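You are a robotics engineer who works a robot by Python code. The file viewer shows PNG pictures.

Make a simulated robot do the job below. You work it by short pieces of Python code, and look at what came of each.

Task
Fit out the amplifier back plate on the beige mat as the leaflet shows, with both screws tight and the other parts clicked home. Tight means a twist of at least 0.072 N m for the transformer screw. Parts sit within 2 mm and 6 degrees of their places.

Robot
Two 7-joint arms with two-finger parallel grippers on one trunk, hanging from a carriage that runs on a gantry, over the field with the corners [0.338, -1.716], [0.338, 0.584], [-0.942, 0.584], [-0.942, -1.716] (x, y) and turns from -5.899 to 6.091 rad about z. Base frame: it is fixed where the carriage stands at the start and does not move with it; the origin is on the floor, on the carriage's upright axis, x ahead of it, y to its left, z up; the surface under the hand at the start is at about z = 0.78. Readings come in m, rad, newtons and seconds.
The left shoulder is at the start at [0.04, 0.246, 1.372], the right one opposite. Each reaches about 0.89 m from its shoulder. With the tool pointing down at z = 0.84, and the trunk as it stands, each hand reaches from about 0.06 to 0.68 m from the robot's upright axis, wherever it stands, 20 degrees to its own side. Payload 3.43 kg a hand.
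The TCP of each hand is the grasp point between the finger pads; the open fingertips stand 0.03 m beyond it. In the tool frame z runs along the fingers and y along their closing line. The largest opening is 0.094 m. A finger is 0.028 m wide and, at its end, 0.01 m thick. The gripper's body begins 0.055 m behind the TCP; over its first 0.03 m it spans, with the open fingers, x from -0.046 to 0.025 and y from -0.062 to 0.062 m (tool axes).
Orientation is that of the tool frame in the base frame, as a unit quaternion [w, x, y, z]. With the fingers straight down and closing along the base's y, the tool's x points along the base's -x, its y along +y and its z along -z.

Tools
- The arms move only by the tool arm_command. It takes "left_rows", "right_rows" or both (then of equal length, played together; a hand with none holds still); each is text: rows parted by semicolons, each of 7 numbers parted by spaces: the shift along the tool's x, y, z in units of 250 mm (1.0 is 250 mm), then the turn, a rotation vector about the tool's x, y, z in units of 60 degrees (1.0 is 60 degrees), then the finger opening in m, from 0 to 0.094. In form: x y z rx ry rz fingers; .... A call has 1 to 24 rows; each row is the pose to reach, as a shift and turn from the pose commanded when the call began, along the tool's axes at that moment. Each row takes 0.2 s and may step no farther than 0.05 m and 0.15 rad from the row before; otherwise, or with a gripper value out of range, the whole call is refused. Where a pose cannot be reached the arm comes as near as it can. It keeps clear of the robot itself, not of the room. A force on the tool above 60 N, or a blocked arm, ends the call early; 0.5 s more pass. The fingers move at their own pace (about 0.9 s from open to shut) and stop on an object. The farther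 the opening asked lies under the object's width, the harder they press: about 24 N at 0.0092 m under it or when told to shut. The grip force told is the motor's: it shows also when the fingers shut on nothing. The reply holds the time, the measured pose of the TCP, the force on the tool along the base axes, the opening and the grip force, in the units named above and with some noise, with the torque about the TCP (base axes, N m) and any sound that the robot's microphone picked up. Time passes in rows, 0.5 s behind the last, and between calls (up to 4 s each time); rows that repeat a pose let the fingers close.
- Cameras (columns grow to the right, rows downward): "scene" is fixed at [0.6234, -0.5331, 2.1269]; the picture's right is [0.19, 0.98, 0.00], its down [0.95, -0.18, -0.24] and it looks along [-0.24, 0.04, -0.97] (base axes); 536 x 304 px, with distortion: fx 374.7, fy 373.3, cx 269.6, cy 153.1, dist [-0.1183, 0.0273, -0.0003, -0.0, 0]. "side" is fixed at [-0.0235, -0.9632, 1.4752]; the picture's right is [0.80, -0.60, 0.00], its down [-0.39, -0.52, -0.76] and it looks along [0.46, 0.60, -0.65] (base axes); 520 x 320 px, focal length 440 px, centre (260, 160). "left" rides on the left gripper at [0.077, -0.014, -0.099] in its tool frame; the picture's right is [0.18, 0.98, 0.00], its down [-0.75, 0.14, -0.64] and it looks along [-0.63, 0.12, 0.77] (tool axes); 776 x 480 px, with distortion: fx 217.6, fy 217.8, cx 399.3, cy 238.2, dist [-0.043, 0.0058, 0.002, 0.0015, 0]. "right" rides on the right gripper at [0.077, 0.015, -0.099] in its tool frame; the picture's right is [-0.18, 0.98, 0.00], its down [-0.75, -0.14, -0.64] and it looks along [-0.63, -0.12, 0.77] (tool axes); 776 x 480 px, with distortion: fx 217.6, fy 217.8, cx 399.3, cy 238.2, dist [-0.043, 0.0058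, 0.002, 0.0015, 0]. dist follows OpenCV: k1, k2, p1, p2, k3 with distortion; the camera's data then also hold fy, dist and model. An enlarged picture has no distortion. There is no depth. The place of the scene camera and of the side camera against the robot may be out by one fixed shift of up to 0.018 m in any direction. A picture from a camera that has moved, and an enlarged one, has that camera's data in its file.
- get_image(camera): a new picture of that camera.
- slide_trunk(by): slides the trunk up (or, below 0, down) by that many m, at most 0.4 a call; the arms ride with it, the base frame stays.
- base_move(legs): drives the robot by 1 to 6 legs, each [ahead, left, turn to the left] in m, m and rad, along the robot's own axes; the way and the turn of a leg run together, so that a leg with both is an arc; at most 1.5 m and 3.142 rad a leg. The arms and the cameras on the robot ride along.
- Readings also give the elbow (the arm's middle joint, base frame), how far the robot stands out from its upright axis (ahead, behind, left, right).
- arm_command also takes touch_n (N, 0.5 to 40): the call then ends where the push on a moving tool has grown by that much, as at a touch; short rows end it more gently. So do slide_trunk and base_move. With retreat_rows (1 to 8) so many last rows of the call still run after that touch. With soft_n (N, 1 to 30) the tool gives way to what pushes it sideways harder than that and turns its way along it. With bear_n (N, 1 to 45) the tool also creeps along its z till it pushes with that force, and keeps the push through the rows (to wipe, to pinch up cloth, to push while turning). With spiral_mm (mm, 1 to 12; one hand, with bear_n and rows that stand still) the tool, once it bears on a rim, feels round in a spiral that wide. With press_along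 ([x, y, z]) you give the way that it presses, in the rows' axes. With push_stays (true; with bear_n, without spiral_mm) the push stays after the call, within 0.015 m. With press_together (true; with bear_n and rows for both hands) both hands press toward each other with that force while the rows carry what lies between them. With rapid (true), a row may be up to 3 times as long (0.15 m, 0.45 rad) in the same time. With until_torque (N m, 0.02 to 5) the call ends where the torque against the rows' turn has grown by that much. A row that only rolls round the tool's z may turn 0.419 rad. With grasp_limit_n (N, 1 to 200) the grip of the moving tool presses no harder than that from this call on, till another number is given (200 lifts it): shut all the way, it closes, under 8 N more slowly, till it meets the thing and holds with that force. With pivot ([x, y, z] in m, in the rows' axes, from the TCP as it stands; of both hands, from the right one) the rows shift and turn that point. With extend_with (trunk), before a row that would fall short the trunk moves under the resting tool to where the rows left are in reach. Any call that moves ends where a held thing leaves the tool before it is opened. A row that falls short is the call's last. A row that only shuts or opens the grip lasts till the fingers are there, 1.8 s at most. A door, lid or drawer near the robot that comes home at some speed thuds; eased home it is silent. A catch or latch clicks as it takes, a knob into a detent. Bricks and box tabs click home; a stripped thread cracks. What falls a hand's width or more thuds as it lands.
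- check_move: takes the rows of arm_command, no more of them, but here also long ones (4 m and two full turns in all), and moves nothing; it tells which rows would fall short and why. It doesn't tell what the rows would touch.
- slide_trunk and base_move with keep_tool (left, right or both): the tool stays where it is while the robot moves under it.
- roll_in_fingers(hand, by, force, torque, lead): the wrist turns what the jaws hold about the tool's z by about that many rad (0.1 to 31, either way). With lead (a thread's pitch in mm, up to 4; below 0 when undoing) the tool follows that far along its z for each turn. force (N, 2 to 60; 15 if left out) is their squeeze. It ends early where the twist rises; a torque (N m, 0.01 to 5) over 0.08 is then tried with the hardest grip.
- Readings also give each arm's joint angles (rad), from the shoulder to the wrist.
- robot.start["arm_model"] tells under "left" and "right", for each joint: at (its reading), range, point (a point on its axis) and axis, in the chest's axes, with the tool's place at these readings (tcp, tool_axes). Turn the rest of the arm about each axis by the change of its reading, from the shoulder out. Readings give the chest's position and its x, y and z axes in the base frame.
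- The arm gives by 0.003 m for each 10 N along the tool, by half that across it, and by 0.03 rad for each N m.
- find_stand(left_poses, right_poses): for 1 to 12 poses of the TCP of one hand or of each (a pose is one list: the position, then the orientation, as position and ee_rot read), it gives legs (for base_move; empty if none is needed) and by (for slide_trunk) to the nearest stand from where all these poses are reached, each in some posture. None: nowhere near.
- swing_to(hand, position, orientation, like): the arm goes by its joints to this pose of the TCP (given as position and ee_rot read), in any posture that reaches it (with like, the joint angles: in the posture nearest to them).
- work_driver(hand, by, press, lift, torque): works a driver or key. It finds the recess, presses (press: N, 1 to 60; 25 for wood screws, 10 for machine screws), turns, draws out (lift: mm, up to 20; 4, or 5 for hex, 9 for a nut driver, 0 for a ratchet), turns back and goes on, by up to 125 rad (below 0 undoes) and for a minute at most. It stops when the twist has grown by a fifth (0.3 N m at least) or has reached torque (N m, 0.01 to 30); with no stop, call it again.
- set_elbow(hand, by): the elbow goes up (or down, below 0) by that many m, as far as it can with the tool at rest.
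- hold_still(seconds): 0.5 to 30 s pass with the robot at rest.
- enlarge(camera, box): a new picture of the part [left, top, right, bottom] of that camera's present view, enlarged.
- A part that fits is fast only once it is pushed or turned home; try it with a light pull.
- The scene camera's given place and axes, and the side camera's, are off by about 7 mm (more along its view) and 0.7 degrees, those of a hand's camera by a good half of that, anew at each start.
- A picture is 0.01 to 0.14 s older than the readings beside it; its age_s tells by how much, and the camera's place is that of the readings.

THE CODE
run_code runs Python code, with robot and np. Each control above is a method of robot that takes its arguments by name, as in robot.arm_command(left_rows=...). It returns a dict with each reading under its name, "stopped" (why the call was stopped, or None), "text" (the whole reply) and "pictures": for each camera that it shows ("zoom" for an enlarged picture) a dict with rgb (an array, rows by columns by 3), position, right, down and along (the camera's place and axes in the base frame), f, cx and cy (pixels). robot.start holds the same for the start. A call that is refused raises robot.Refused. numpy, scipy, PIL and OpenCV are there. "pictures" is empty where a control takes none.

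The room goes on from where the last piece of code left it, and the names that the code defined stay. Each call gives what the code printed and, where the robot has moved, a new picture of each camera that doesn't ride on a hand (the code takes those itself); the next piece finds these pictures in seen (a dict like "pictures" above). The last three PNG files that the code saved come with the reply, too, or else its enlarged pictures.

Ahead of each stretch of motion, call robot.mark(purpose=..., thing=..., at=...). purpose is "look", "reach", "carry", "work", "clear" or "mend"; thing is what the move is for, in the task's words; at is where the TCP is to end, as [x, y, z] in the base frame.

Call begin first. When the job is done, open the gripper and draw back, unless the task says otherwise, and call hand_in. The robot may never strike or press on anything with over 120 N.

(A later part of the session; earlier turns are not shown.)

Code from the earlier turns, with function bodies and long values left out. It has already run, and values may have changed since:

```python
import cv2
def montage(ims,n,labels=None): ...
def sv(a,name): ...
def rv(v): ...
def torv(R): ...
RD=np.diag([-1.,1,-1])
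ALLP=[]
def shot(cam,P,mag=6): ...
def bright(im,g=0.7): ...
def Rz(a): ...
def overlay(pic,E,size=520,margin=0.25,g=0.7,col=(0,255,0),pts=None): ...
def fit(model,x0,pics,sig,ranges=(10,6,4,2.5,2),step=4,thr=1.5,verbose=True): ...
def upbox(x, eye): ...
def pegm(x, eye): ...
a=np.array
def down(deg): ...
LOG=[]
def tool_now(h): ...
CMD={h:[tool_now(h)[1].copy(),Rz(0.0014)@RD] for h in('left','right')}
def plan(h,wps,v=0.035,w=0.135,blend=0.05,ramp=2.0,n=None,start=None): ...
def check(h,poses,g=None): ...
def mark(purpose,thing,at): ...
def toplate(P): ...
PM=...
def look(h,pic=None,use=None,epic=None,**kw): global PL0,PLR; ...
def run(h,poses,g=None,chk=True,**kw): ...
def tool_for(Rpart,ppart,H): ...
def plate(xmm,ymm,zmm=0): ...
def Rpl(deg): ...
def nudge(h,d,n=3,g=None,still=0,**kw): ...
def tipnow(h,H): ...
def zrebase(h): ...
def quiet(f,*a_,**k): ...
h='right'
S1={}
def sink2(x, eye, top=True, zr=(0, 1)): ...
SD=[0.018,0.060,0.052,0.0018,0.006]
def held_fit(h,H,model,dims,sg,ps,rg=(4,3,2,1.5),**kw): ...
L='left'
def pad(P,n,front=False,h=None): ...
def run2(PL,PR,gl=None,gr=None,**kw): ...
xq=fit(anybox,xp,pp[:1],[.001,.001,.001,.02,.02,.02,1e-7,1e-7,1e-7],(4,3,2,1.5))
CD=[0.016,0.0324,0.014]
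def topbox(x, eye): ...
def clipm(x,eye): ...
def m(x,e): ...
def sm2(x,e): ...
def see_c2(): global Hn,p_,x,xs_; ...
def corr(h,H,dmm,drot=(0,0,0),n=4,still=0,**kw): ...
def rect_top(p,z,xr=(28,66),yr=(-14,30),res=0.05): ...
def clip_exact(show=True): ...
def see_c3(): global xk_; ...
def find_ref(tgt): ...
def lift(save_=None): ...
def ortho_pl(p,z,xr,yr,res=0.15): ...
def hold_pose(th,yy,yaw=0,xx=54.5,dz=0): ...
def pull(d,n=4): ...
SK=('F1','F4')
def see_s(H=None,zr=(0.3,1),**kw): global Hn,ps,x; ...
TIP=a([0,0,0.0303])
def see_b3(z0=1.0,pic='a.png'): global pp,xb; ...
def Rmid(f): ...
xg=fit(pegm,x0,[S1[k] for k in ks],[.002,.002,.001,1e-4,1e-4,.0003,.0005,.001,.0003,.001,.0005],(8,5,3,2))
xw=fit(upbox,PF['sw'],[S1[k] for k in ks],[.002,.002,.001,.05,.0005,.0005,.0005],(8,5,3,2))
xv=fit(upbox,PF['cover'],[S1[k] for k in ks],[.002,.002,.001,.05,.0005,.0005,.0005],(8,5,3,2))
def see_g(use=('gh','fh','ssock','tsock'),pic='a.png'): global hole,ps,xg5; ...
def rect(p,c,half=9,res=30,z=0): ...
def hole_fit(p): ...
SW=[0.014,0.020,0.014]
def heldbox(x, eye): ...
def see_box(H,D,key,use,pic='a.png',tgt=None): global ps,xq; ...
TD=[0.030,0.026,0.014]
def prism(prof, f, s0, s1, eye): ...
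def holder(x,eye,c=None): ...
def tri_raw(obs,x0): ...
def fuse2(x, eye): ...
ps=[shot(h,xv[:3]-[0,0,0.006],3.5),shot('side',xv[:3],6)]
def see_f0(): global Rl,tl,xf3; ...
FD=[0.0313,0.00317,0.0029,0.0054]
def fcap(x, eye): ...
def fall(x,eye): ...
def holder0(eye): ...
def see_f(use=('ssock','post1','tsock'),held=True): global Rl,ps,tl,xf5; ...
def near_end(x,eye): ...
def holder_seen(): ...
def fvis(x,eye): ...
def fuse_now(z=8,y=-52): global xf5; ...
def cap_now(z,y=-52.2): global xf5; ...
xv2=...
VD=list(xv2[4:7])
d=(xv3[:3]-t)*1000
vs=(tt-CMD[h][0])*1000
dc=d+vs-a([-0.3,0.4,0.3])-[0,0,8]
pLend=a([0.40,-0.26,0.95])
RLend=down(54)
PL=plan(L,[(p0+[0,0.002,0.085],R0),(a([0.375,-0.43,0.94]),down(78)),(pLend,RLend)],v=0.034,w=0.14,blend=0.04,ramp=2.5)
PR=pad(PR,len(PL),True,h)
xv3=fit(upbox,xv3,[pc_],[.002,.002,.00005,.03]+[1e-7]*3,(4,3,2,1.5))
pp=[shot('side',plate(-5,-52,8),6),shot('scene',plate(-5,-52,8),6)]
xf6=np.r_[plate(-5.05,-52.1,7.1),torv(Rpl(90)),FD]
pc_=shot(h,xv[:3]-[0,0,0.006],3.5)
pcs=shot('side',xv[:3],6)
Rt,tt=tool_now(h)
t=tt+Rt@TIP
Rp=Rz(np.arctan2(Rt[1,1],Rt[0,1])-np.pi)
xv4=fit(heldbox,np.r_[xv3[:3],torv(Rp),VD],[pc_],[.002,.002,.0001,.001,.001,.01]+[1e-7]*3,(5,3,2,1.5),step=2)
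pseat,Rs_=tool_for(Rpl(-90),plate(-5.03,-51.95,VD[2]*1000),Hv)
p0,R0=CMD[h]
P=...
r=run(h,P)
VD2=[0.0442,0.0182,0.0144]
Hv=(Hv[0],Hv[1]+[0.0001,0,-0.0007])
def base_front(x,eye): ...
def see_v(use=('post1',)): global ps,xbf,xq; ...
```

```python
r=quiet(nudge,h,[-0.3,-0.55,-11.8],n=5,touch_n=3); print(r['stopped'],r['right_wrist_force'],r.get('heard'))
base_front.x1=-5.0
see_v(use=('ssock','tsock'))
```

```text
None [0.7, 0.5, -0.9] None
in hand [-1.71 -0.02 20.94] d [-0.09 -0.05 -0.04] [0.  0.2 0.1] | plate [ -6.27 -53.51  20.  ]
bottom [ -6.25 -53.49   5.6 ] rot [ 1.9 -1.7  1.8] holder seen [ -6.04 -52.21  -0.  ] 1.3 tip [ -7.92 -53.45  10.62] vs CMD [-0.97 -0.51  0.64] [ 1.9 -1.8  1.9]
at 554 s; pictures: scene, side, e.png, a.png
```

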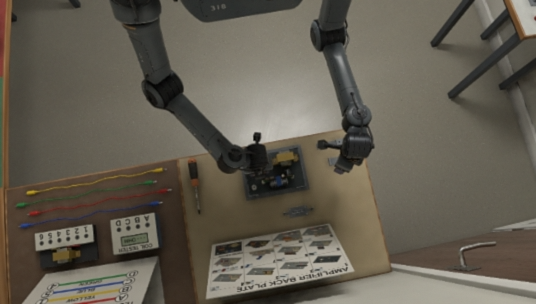

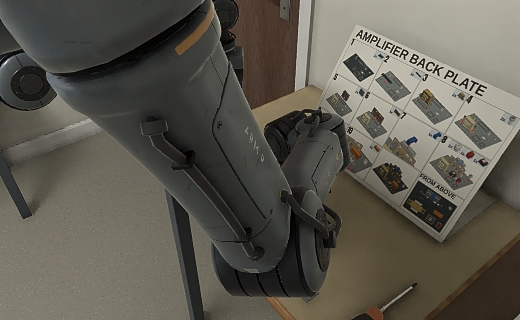

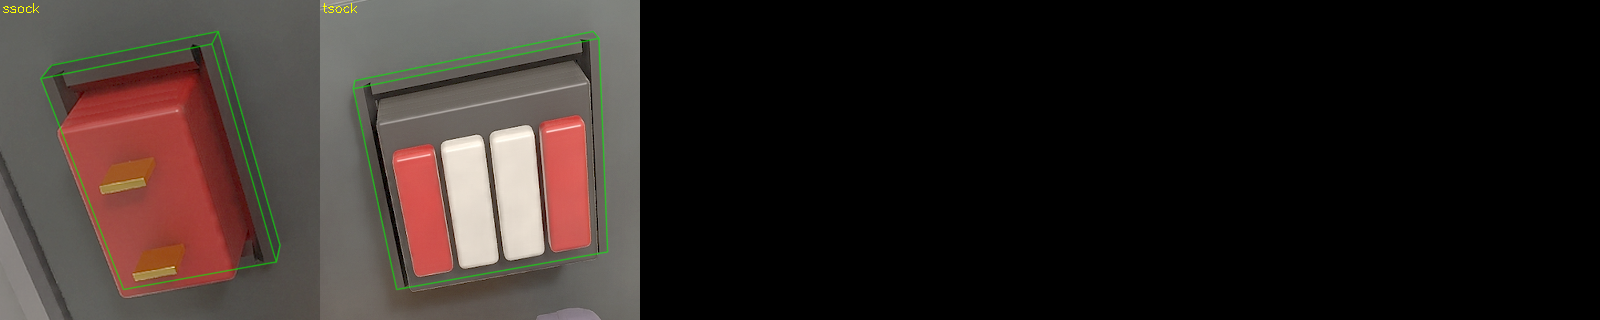

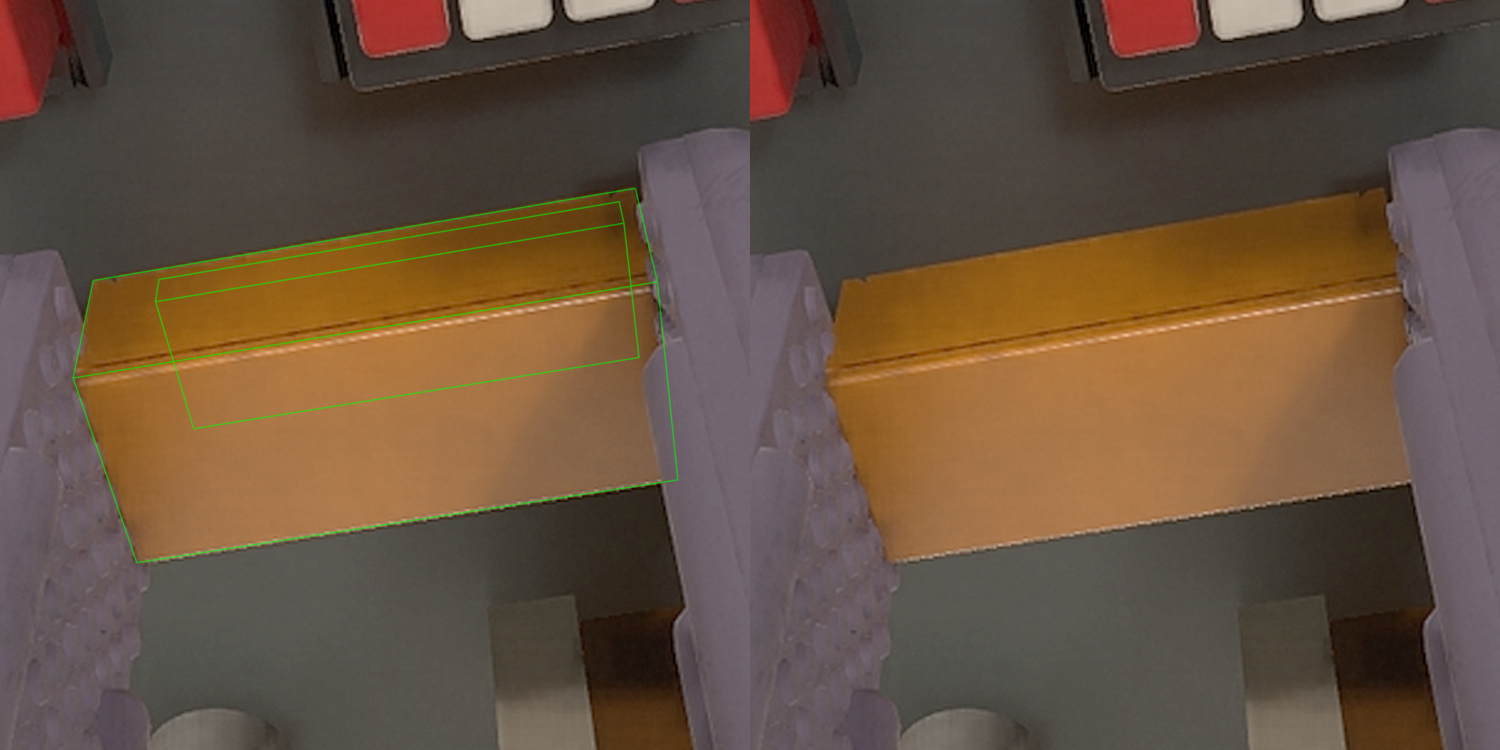

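```python
r=quiet(nudge,h,[0.6,0.7,-0.7],n=2); print(r['stopped'],r['right_wrist_force'],r.get('heard'))
see_v(use=('ssock','tsock'))
```

```text
None [0.9, 0.5, 0.1] None
in hand [-1.72 -0.02 20.94] d [-0.1  -0.05 -0.04] [ 0.   0.2 -0.2] | plate [ -4.93 -51.87  19.16]
bottom [ -4.9  -51.84   4.76] rot [ 1.7 -2.   2.2] holder seen [ -5.15 -51.44  -0.  ] 1.4 tip [ -6.59 -51.81   9.79] vs CMD [-0.24  0.44  0.51] [ 1.7 -2.1  2. ]
at 555 s; pictures: scene, side, e.png, a.png
```

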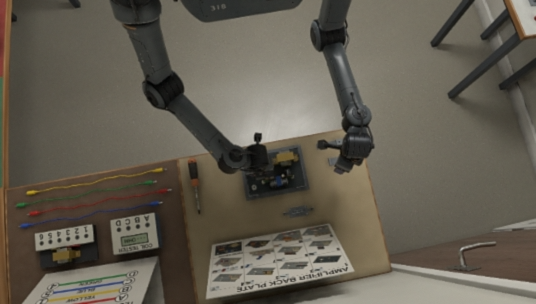

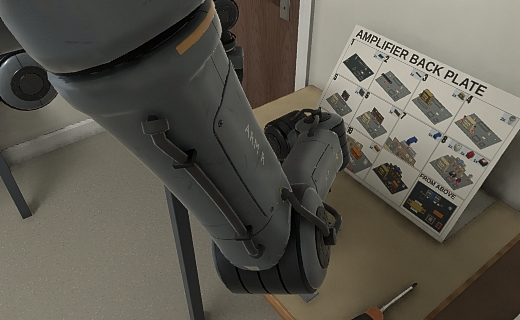

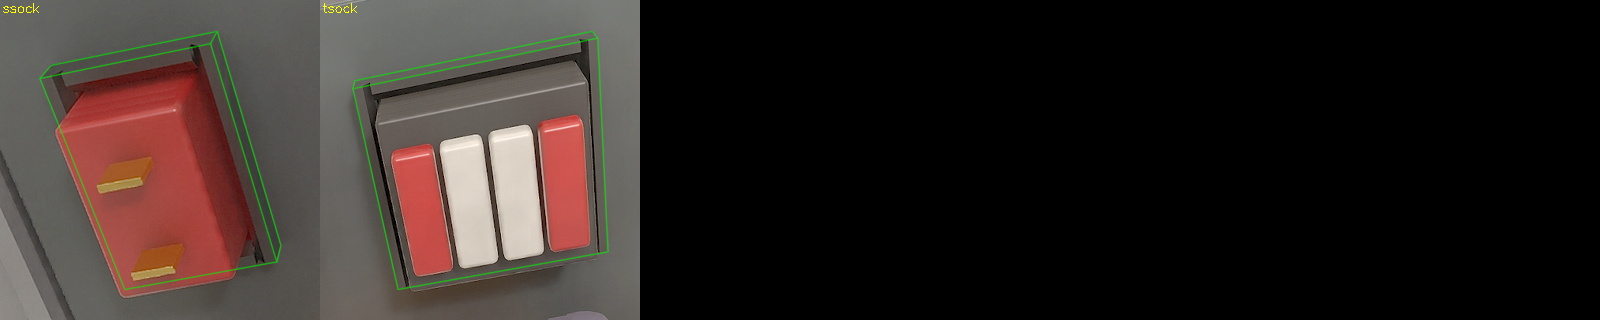

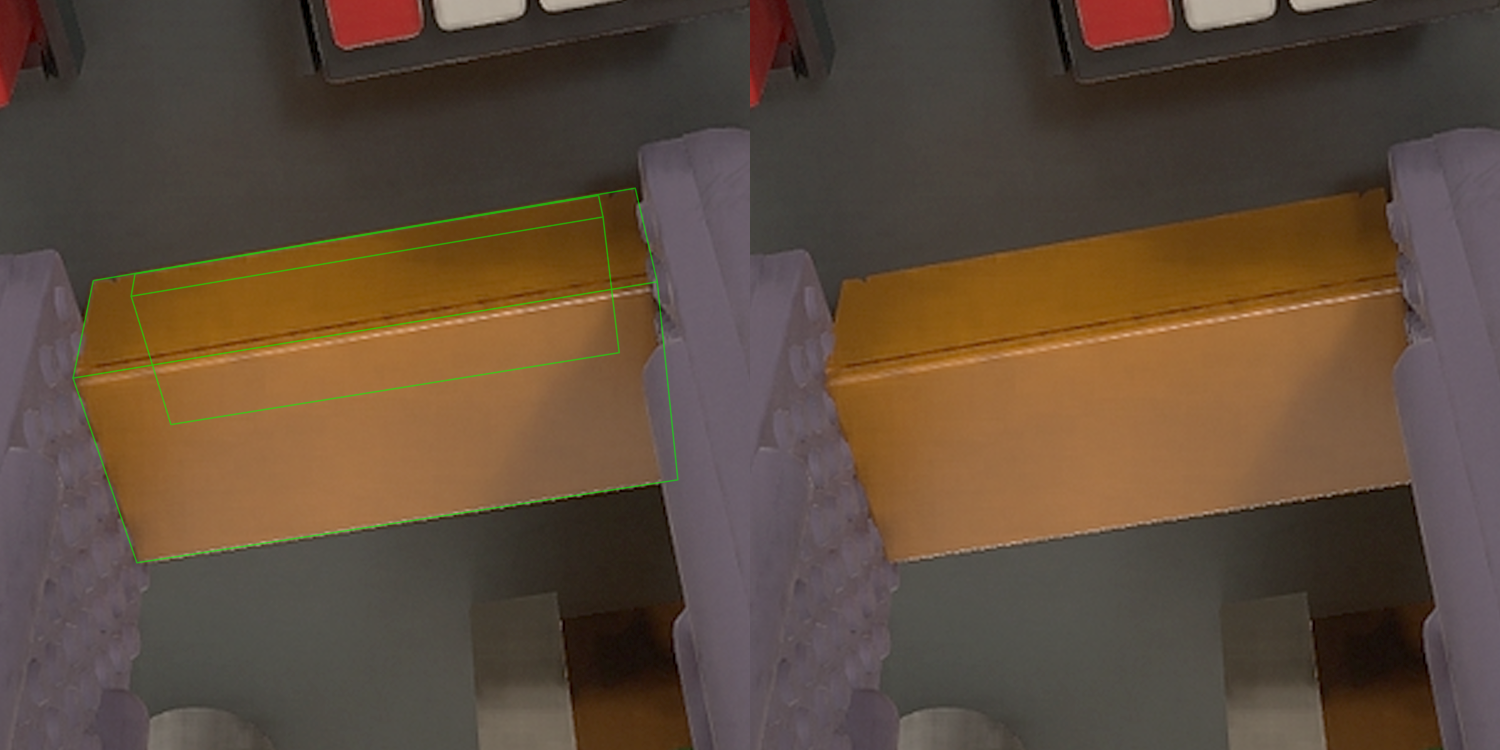

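```python
mark('work','cover',pseat)
r=nudge(h,[0,0,-8.5],n=6,touch_n=14)
see_v(use=('ssock','tsock'))
```

```text
stopped: stopped in row 6 (right hand): the force on the tool changed by as much as was asked; the commanded pose now lies on the row's line, as far along as the tool got | time: 556.7 | right_position: [0.3587, -0.5324, 0.8299] | right_ee_rot: [0.002, -0.004, 1.0, 0.002] | right_wrist_force: [0.6, -0.6, 0.5] | right_wrist_torque: [-0.09, 0.07, 0.01] | right_grip_width: 0.0434 | right_grip_force: 23.8 | right_joint angles: [0.295, 0.14, -0.771, 1.197, -0.885, -1.175, 1.567] | right_elbow: [0.1394, -0.763, 1.1491] | right joints allow a turn about the tool's z of: [2.967, -5.934] | chest position: [-0.0195, -0.4885, 1.4641] | heard: snap | stopped in row 6 (right hand): the force on the tool changed by as much as was asked; the commanded pose now lies on the row's line, as far along as the tool got
in hand [-1.73 -0.04 20.94] d [-0.11 -0.07 -0.04] [0.  0.2 0.2] | plate [ -4.95 -52.01  14.37]
bottom [ -4.97 -52.03  -0.03] rot [-1.5  1.5  2.5] holder seen [ -5.85 -51.92  -0.  ] 0.1 tip [ -6.65 -51.95   5.  ] vs CMD [-0.2   0.39  4.22] [-1.5  1.4  2.7]
at 557 s; pictures: scene, side, e.png, a.png
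```

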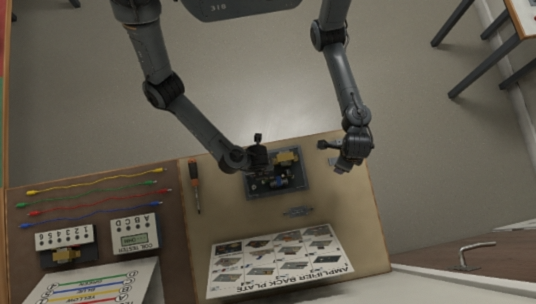

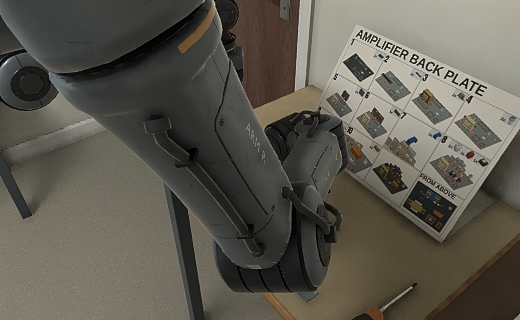

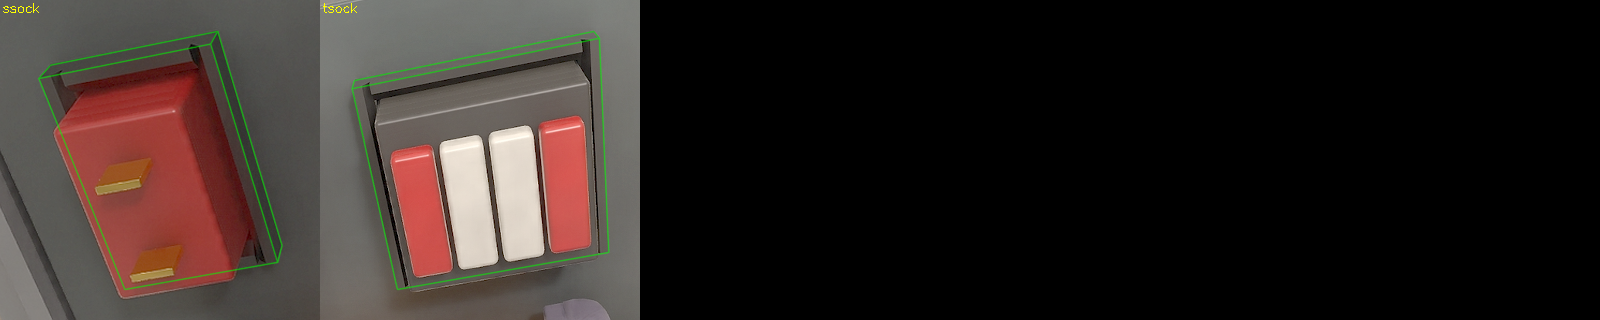

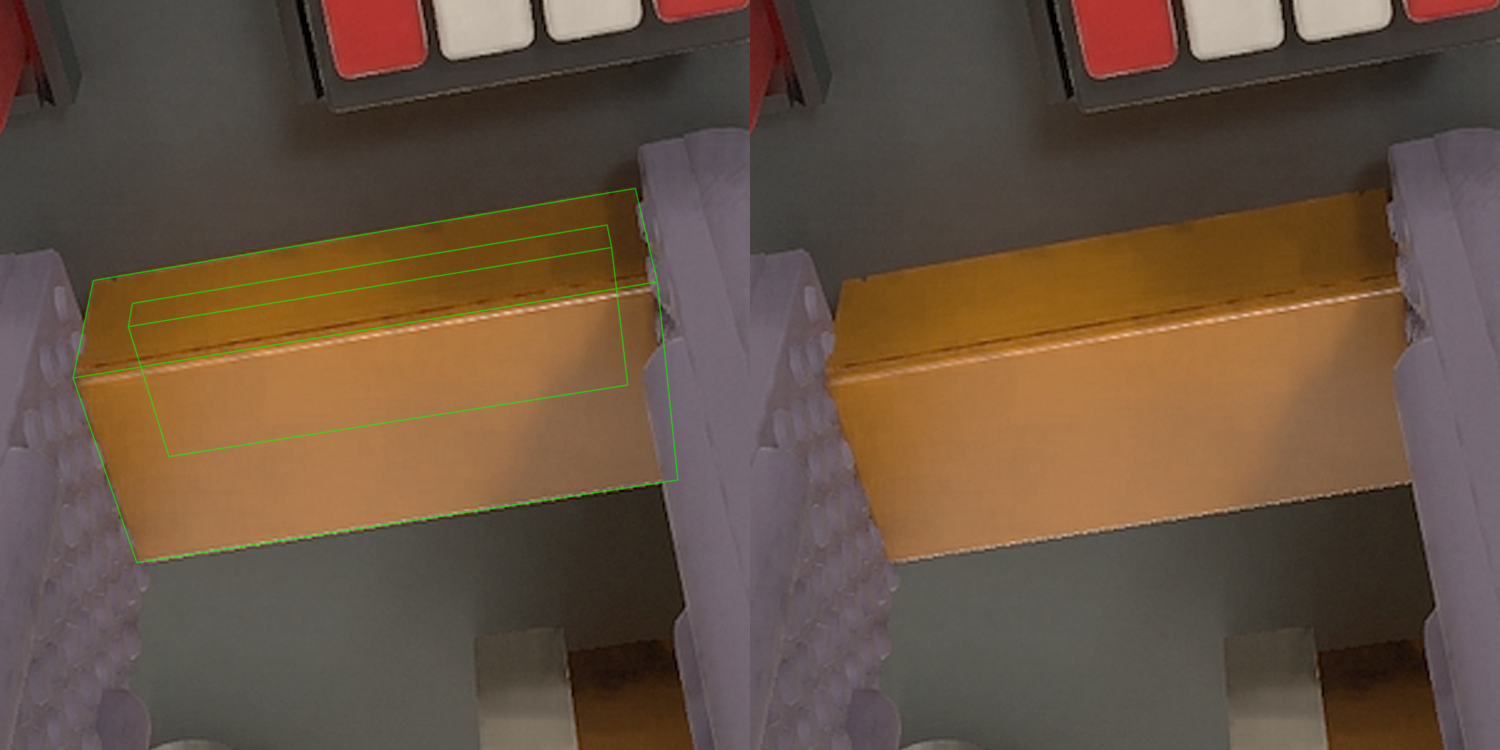

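```python
zrebase(h)
r=quiet(nudge,h,[0,0,1.2],n=2,still=2); print(r['time'],r['stopped'],r.get('heard'),r['right_mean force'],r['right_wrist_torque'])
see_v(use=('ssock','tsock'))
print([(l['time'],l['heard']) for l in LOG if l.get('heard')])
```

```text
557.6 None None [-0.7, 0.71, -2.39] [-0.09, 0.06, 0.03]
in hand [-1.74 -0.03 20.94] d [-0.12 -0.06 -0.04] [ 0.   0.2 -0.1] | plate [ -4.92 -52.    14.36]
bottom [ -4.96 -52.02  -0.04] rot [-1.   2.5  2.8] holder seen [ -4.69 -51.84   0.  ] 0.1 tip [ -6.64 -51.96   4.99] vs CMD [-0.16  0.37 -0.79] [-1.   2.4  2.7]
[(325.3, 'snap'), (353.9, 'snap'), (419.8, 'snap'), (431.0, 'pop'), (441.8, 'pop'), (451.0, 'pop'), (462.6, 'snap'), (472.9, 'snap'), (488.7, 'snap'), (500.4, 'snap'), (512.0, 'snap'), (524.1, 'snap'), (544.6, 'snap'), (556.7, 'snap')]
at 558 s; pictures: scene, side, e.png, a.png
```

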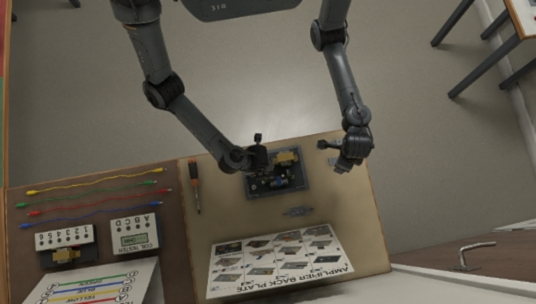

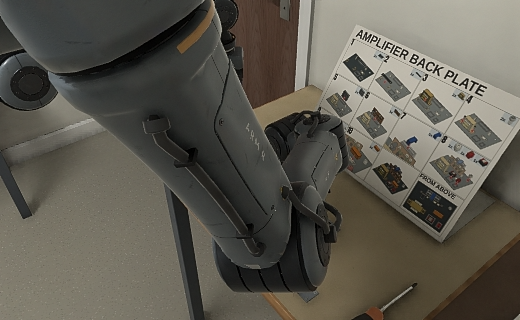

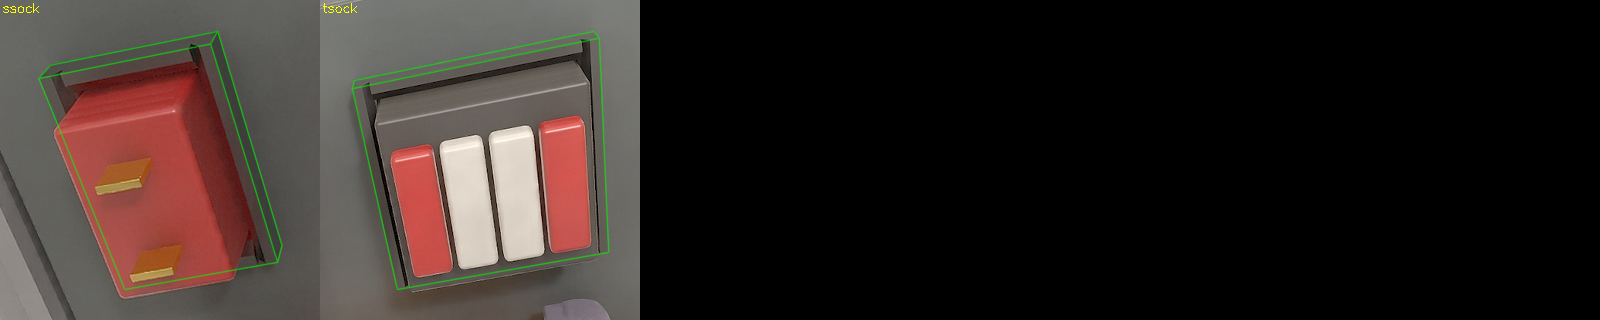

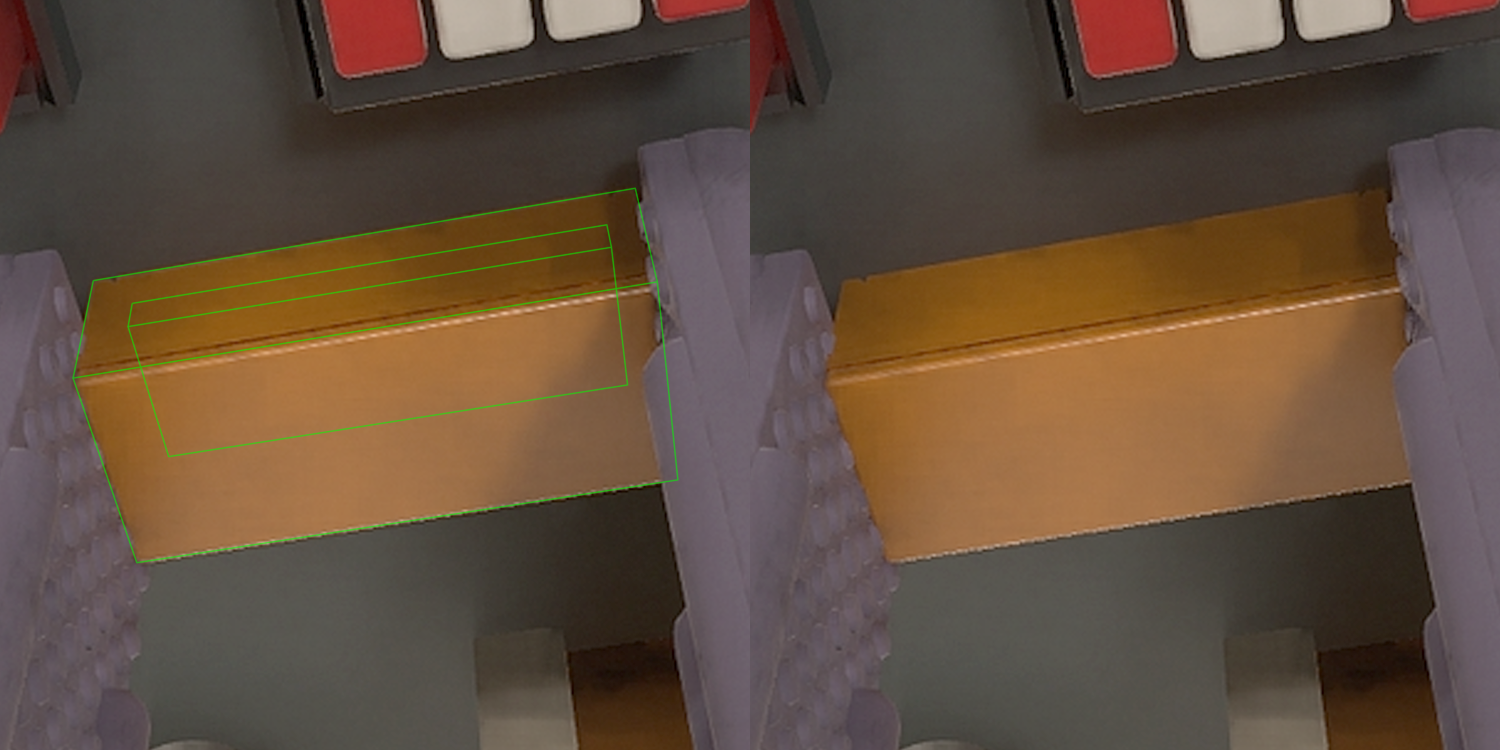

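```python
pend=a([0.38,-0.69,0.96])
mark('clear','cover',pend)
p0,R0=CMD[h]
r=quiet(run,h,[(p0,R0)],0.054); print(r['time'],r['right_grip_width'],r['right_wrist_force'],r.get('heard'))
P=plan(h,[(p0+[0,-0.003,0.055],R0),(pend,down(0))],v=0.03,blend=0.035,ramp=2.5)
print(len(P),[np.round(toplate(p+R@TIP),1).tolist() for p,R in P])
r=run(h,P,[0.054]*3+[0.07]*(len(P)-3))
v=look(h,skip=SK,use=('ssock','tsock'))
pa=shot(h,plate(0,0,15),2.6); pb_=shot('scene',plate(0,0,15),5.5); pb2=shot(h,plate(-34,30,15),5); pc2=shot(h,plate(40,8,40),5)
pts=[plate(sx*78,sy*108,z) for sx in(-1,1) for sy in(-1,1) for z in(0,30)]
sv(montage([overlay(pa,[],900,0.02,pts=pts),overlay(pb_,[],900,0.02,pts=pts)],2),'a.png')
sv(montage([bright(pb2.rgb,0.7),bright(pc2.rgb,0.7)],2),'b.png')
```

```text
558.5 0.0544 [0.0, 0.0, -0.1] None
10 [[-6.4, -52.6, 11.7], [-6.4, -53.6, 29.3], [-5.5, -61.4, 55.8], [-2.5, -83.8, 74.3], [1.0, -110.2, 87.0], [4.6, -136.6, 99.6], [8.2, -163.0, 112.3], [11.6, -188.1, 124.3], [13.8, -204.0, 131.9], [14.5, -209.3, 134.4]]
stopped: None | time: 561.0 | right_position: [0.3796, -0.6889, 0.9609] | right_ee_rot: [0.001, 0.001, 1.0, 0.002] | right_wrist_force: [0.8, 0.4, -0.5] | right_wrist_torque: [-0.01, 0.03, 0.01] | right_grip_width: 0.0704 | right_grip_force: 0.0 | right_joint angles: [0.009, -0.213, 0.255, 1.726, -1.096, -1.801, 0.824] | right_elbow: [0.053, -0.6682, 1.1335] | right joints allow a turn about the tool's z of: [3.665, 0.0] | chest position: [-0.0196, -0.4885, 1.4647]
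right {'G1': [-0.16, -0.16], 'G2': [-0.14, -0.16], 'G3': [-0.1, -0.21], 'G4': [-0.15, -0.22], 'P1': [0.85, 0.43], 'P2': [1.01, 0.45], 'P3': [0.91, 0.15]}
pnp d [-1.53  1.37  1.23  0.59  0.7  -0.23] sd [0.82 0.74 0.17 0.13 0.14 0.18] res {'G1': 0.5, 'G2': 0.8, 'G3': 0.2, 'G4': 0.2, 'P1': 0.5, 'P2': 0.4, 'P3': 0.7}
tool [ 0.3804 -0.6881  0.9606] plate [  14.9  -207.36  165.32] rot vs down [ 0.0038 -0.0027  0.0002] | vs CMD [0.39 1.92 0.64] [ 3.8 -2.7  0.2]
at 561 s; pictures: scene, side, a.png, b.png
```

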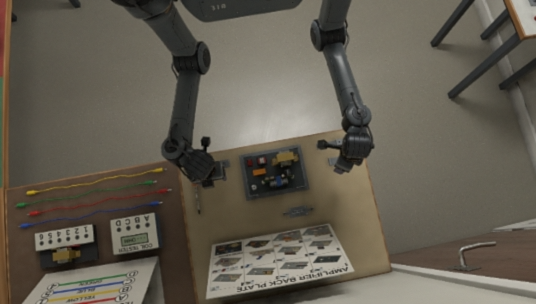

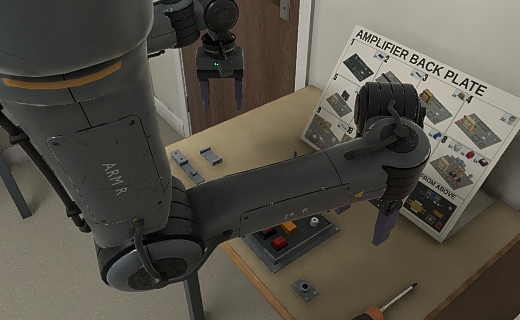

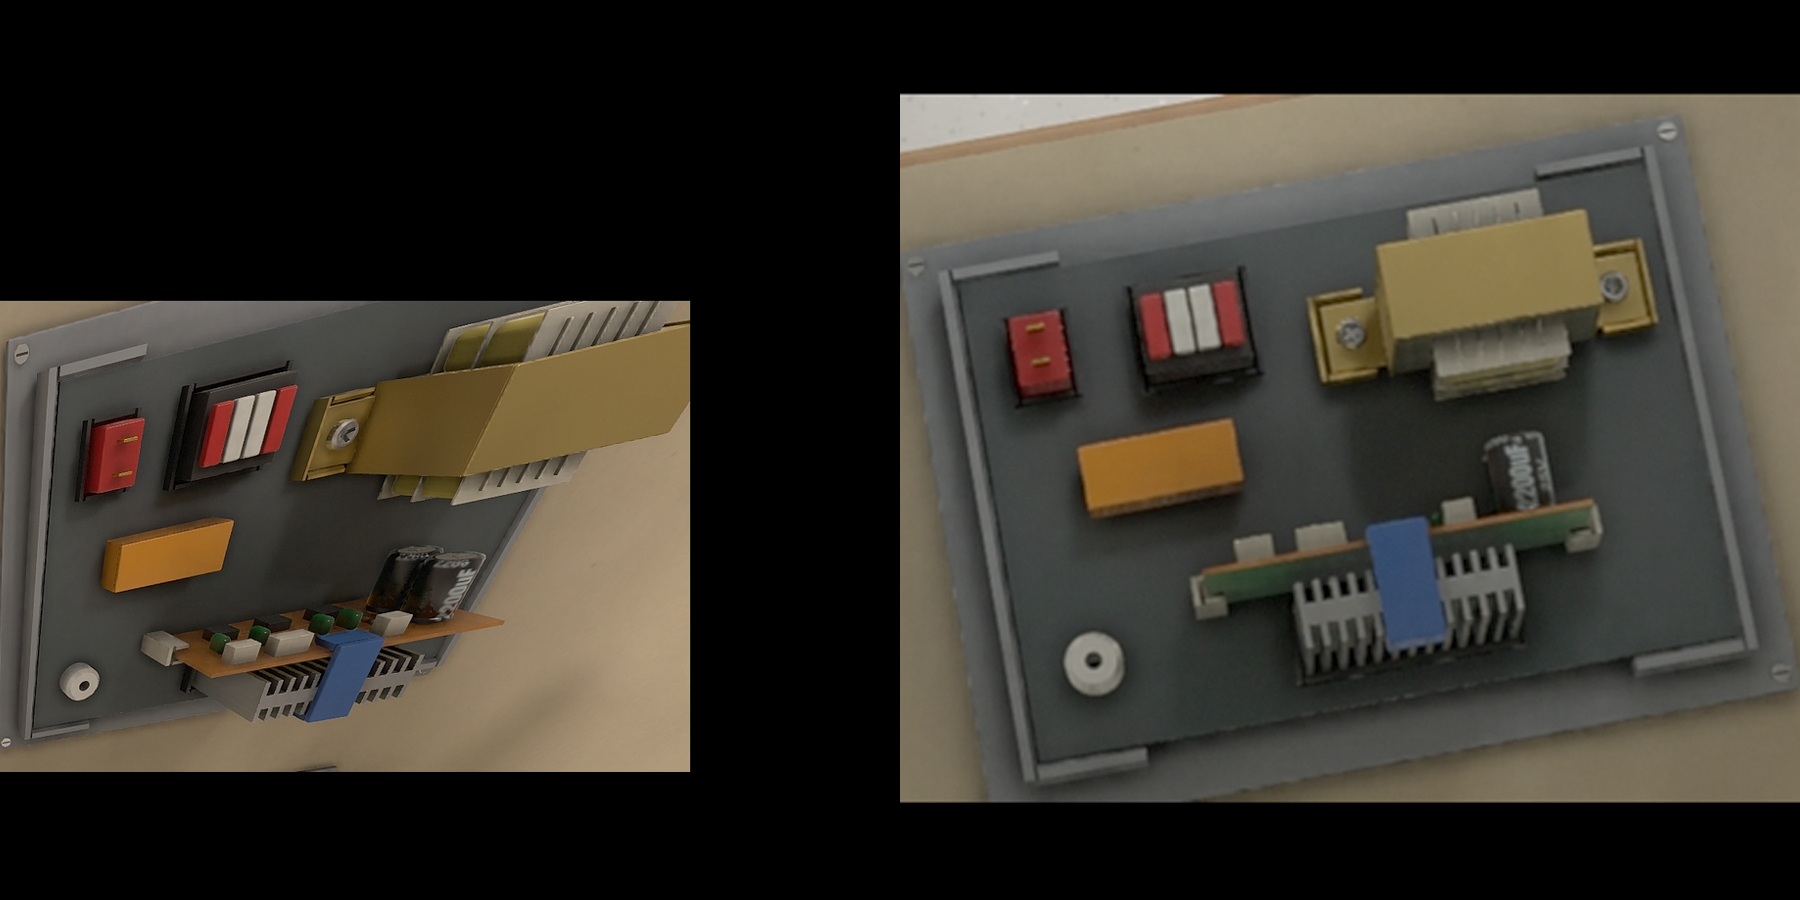

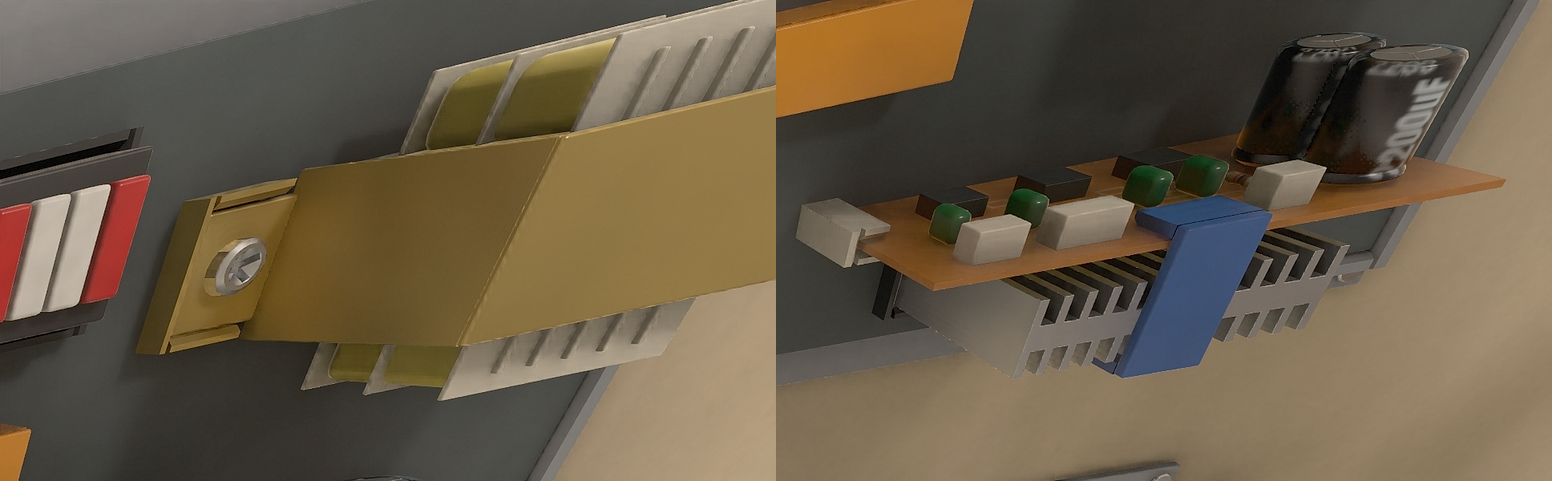

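```python
out=[]
def chk(name,model,x0,sig,ref):
    pp=[shot(h,x0[:3]-[0,0,0.005],6),shot('scene',x0[:3],6)]
    x=fit(model,x0,pp,sig,(5,3,2,1.5),step=2,verbose=False)
    print(name,'off by (mm)',np.round(toplate(x[:3])-toplate(x0[:3]),2),'deg',ref(x,x0))
    out.extend([overlay(p,model(x,p.t),300,0.2) for p in pp])
ang=lambda x,x0: round(float(np.degrees(np.linalg.norm(torv(rv(x[3:6])@rv(x0[3:6]).T)))),2)
sg=[.002,.002,.001,.01,.01,.03]
chk('switch',topbox,np.r_[plate(-44,-80,14),torv(Rpl(90)),SW],sg+[1e-7]*3,ang)
chk('terminal',topbox,np.r_[plate(-44,-36,14),torv(Rpl(90)),TD],sg+[1e-7]*3,ang)
chk('cover',topbox,np.r_[plate(-5,-52,14.4),torv(Rpl(90)),VD2],sg+[1e-7]*3,ang)
chk('clip',clipm,np.r_[plate(46.35,8,54.55),torv(Rpl(90)),CD],sg+[1e-7]*3,ang)
chk('sink',lambda x,e:sink2(x,e,zr=(0.9,1)),np.r_[plate(50.5,8,0),torv(Rpl(0)),SD],[.002,.002,.001,.002,.002,.03]+[1e-7]*5,ang)
x0=xg.copy(); x0[:3]=plate(46,-80,11); x0[9]=0.0112
chk('grommet',pegm,x0,[.002,.002,.001,1e-4,1e-4]+[1e-7]*6,lambda *q:None)
sv(montage(out,6),'a.png')
print('largest twists about z while driving:',[(l['time'],l['right_wrist_torque'][2],np.round(toplate(a(l['right_position']))[:2]).tolist()) for l in LOG if l['time']<315 and 'right_wrist_torque' in l and abs(l['right_wrist_torque'][2])>=0.1])
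print([(l['time'],l['stopped'][:90]) for l in LOG if l['time']<315 and l.get('stopped') and ('tor' in l['stopped'] or 'twist' in l['stopped'])])
now=robot.get_image(camera='scene')['pictures']['scene']['rgb']
sv(np.hstack([cv2.resize(im,None,fx=1.8,fy=1.8,interpolation=cv2.INTER_CUBIC) for im in(robot.start['pictures']['scene']['rgb'],now)]),'b.png')
```

```text
switch off by (mm) [-0.   -0.08  1.01] deg 0.7
terminal off by (mm) [-0.07 -0.44  0.55] deg 0.41
cover off by (mm) [ 0.1  -0.05  0.05] deg 1.27
clip off by (mm) [ 0.13 -0.12  0.6 ] deg 0.26
sink off by (mm) [-0.02  0.12  0.04] deg 0.23
grommet off by (mm) [0.07 0.01 0.05] deg None
largest twists about z while driving: [(214.8, 0.15, [-33.0, 9.0]), (215.3, 0.1, [-33.0, 9.0]), (299.0, 0.12, [-33.0, 84.0])]
[(133.8, 'the twist has grown'), (210.8, 'stopped in row 17 (right hand): the torque grew by the amount asked; the commanded pose is'), (294.9, 'stopped in row 12 (right hand): the torque grew by the amount asked; the commanded pose is'), (304.7, 'stopped in row 10 (right hand): the torque grew by the amount asked; the commanded pose is')]
at 561 s; pictures: a.png, b.png
```

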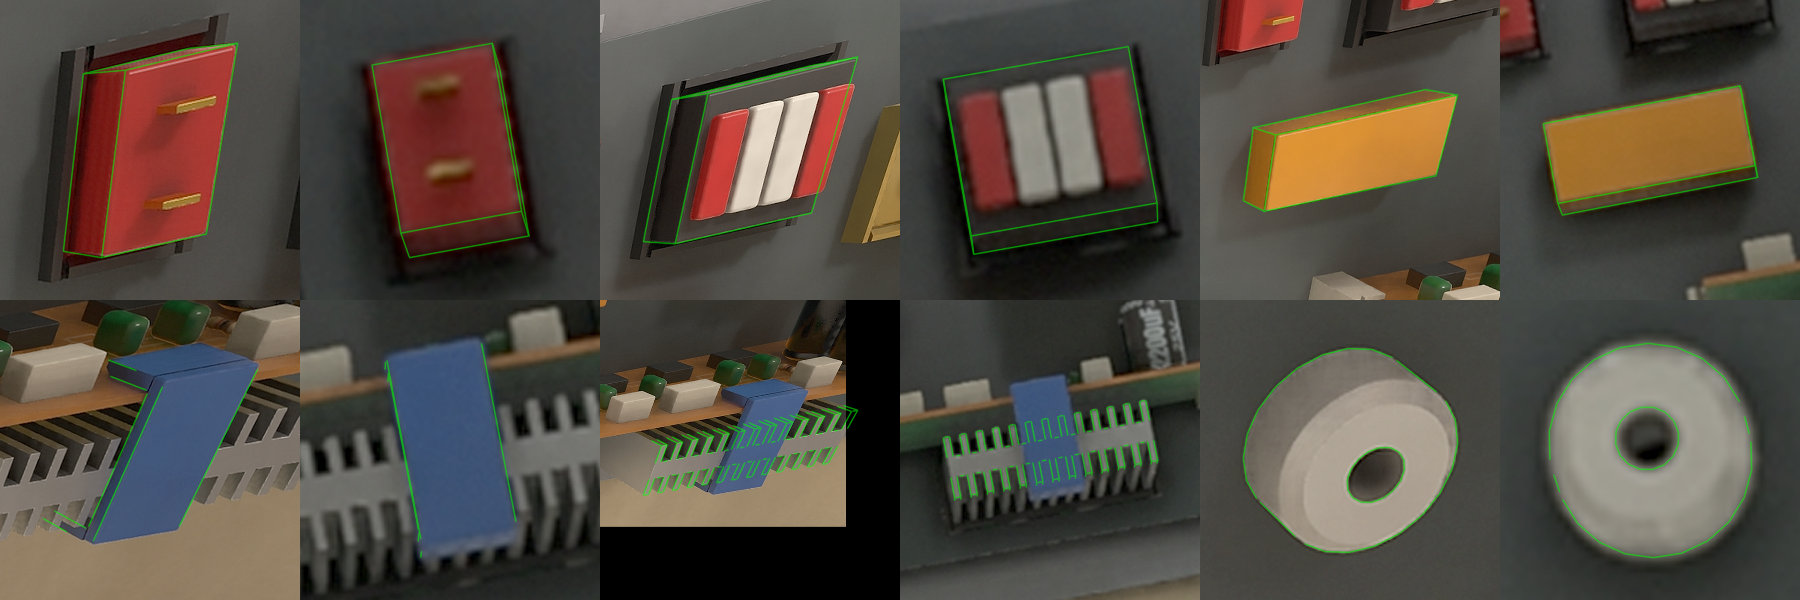

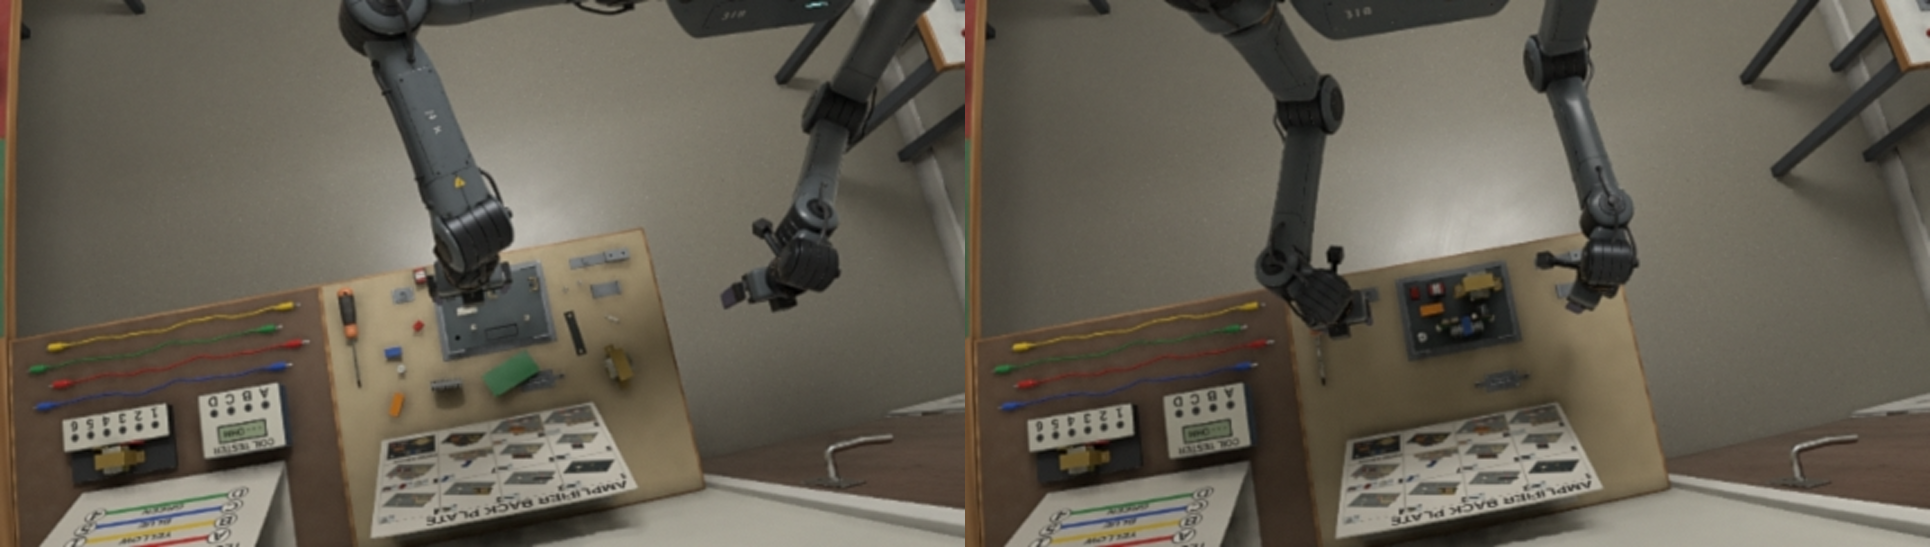

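```python
def toponly(x,eye):
    R=rv(x[3:6]); c=a(x[:3]); e=R.T@(eye-c); w,l=x[6]/2,x[7]/2; f=lambda *q: c+R@a(q); E=[]; r_=0.00015
    for s in(-1,1):
        if s*e[0]<w: E.append((f(s*(w-r_),-l*.85,-r_),f(s*(w-r_),l*.85,-r_)))
        else: E.append(None)
        if s*e[1]<l: E.append((f(-w*.85,s*(l-r_),-r_),f(w*.85,s*(l-r_),-r_)))
        else: E.append(None)
    for sx in(-1,1):
        for sy in(-1,1):
            E.append((f(sx*(w-r_),sy*(l-r_),-0.001),f(sx*(w-r_),sy*(l-r_),-0.007)) if (sx*e[0]>w)!=(sy*e[1]>l) else None)
    return E
out=[]
ks=[k for k in S1 if k[0]=='sw']
xa=fit(toponly,np.r_[xw[:3],torv(Rz(xw[3])),SW],[S1[k] for k in ks],[.002,.002,.002,1e-4,1e-4,.03]+[1e-7]*3,(4,3,2,1.5),step=2,verbose=False); print('switch top on the mat',round(xa[2],4))
for nm,key,c,D in(('switch','ssock',(-44,-80,14.2),SW),('terminal','tsock',(-44,-36,14.2),TD)):
    Hh=plate(*PM[key][0]); old=[p for p in ALLP[-80:] if p.cam=='right' and np.abs(p.proj(Hh[None])[0]-a(p.rgb.shape[1::-1])/2).max()<40 and toplate(p.t)[2]<170]
    pp=[shot(h,plate(*c),6),shot('side',plate(*c),6),shot('scene',plate(*c),6),old[-1]]
    if nm=='terminal': pp.pop(1)
    x=fit(toponly,np.r_[plate(*c),torv(Rpl(90)),D],pp,[.002,.002,.002,.003,.003,.02]+[1e-7]*3,(4,3,2,1.5),step=2,verbose=False); print(nm,np.round(toplate(x[:3]),2))
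    out+=[overlay(p,toponly(x,p.t),420,0.3) for p in pp]
sv(montage(out,4),'a.png')
```

```text
switch top on the mat 0.7945
switch [-44.1  -79.99  15.28]
terminal [-43.79 -35.71  13.77]
at 561 s; pictures: a.png
```

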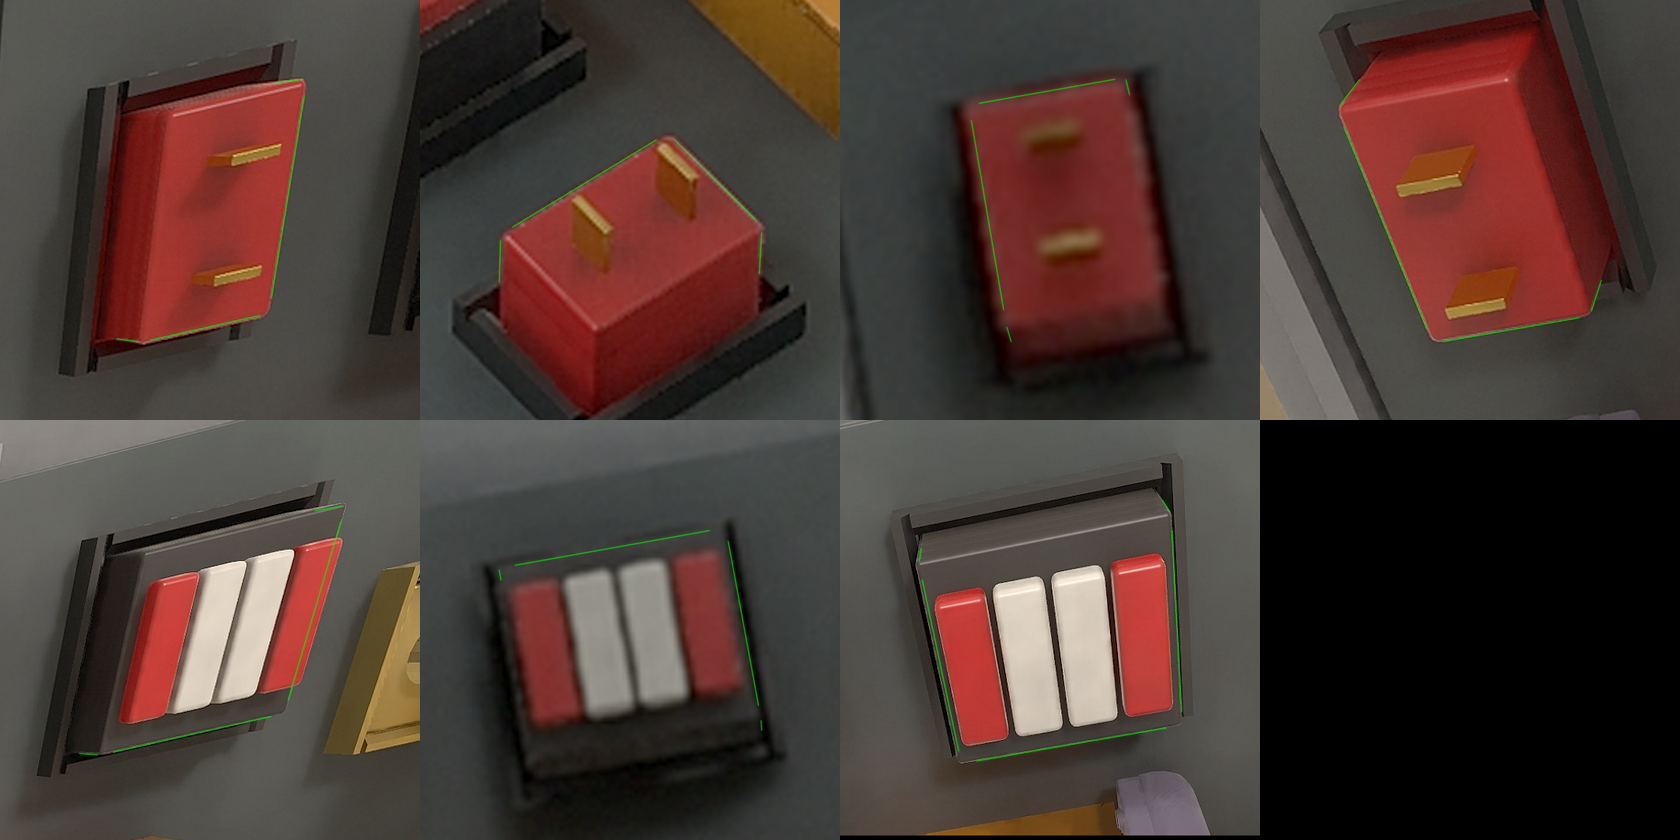

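Request:
hand_in()

```text
Handed in.
```

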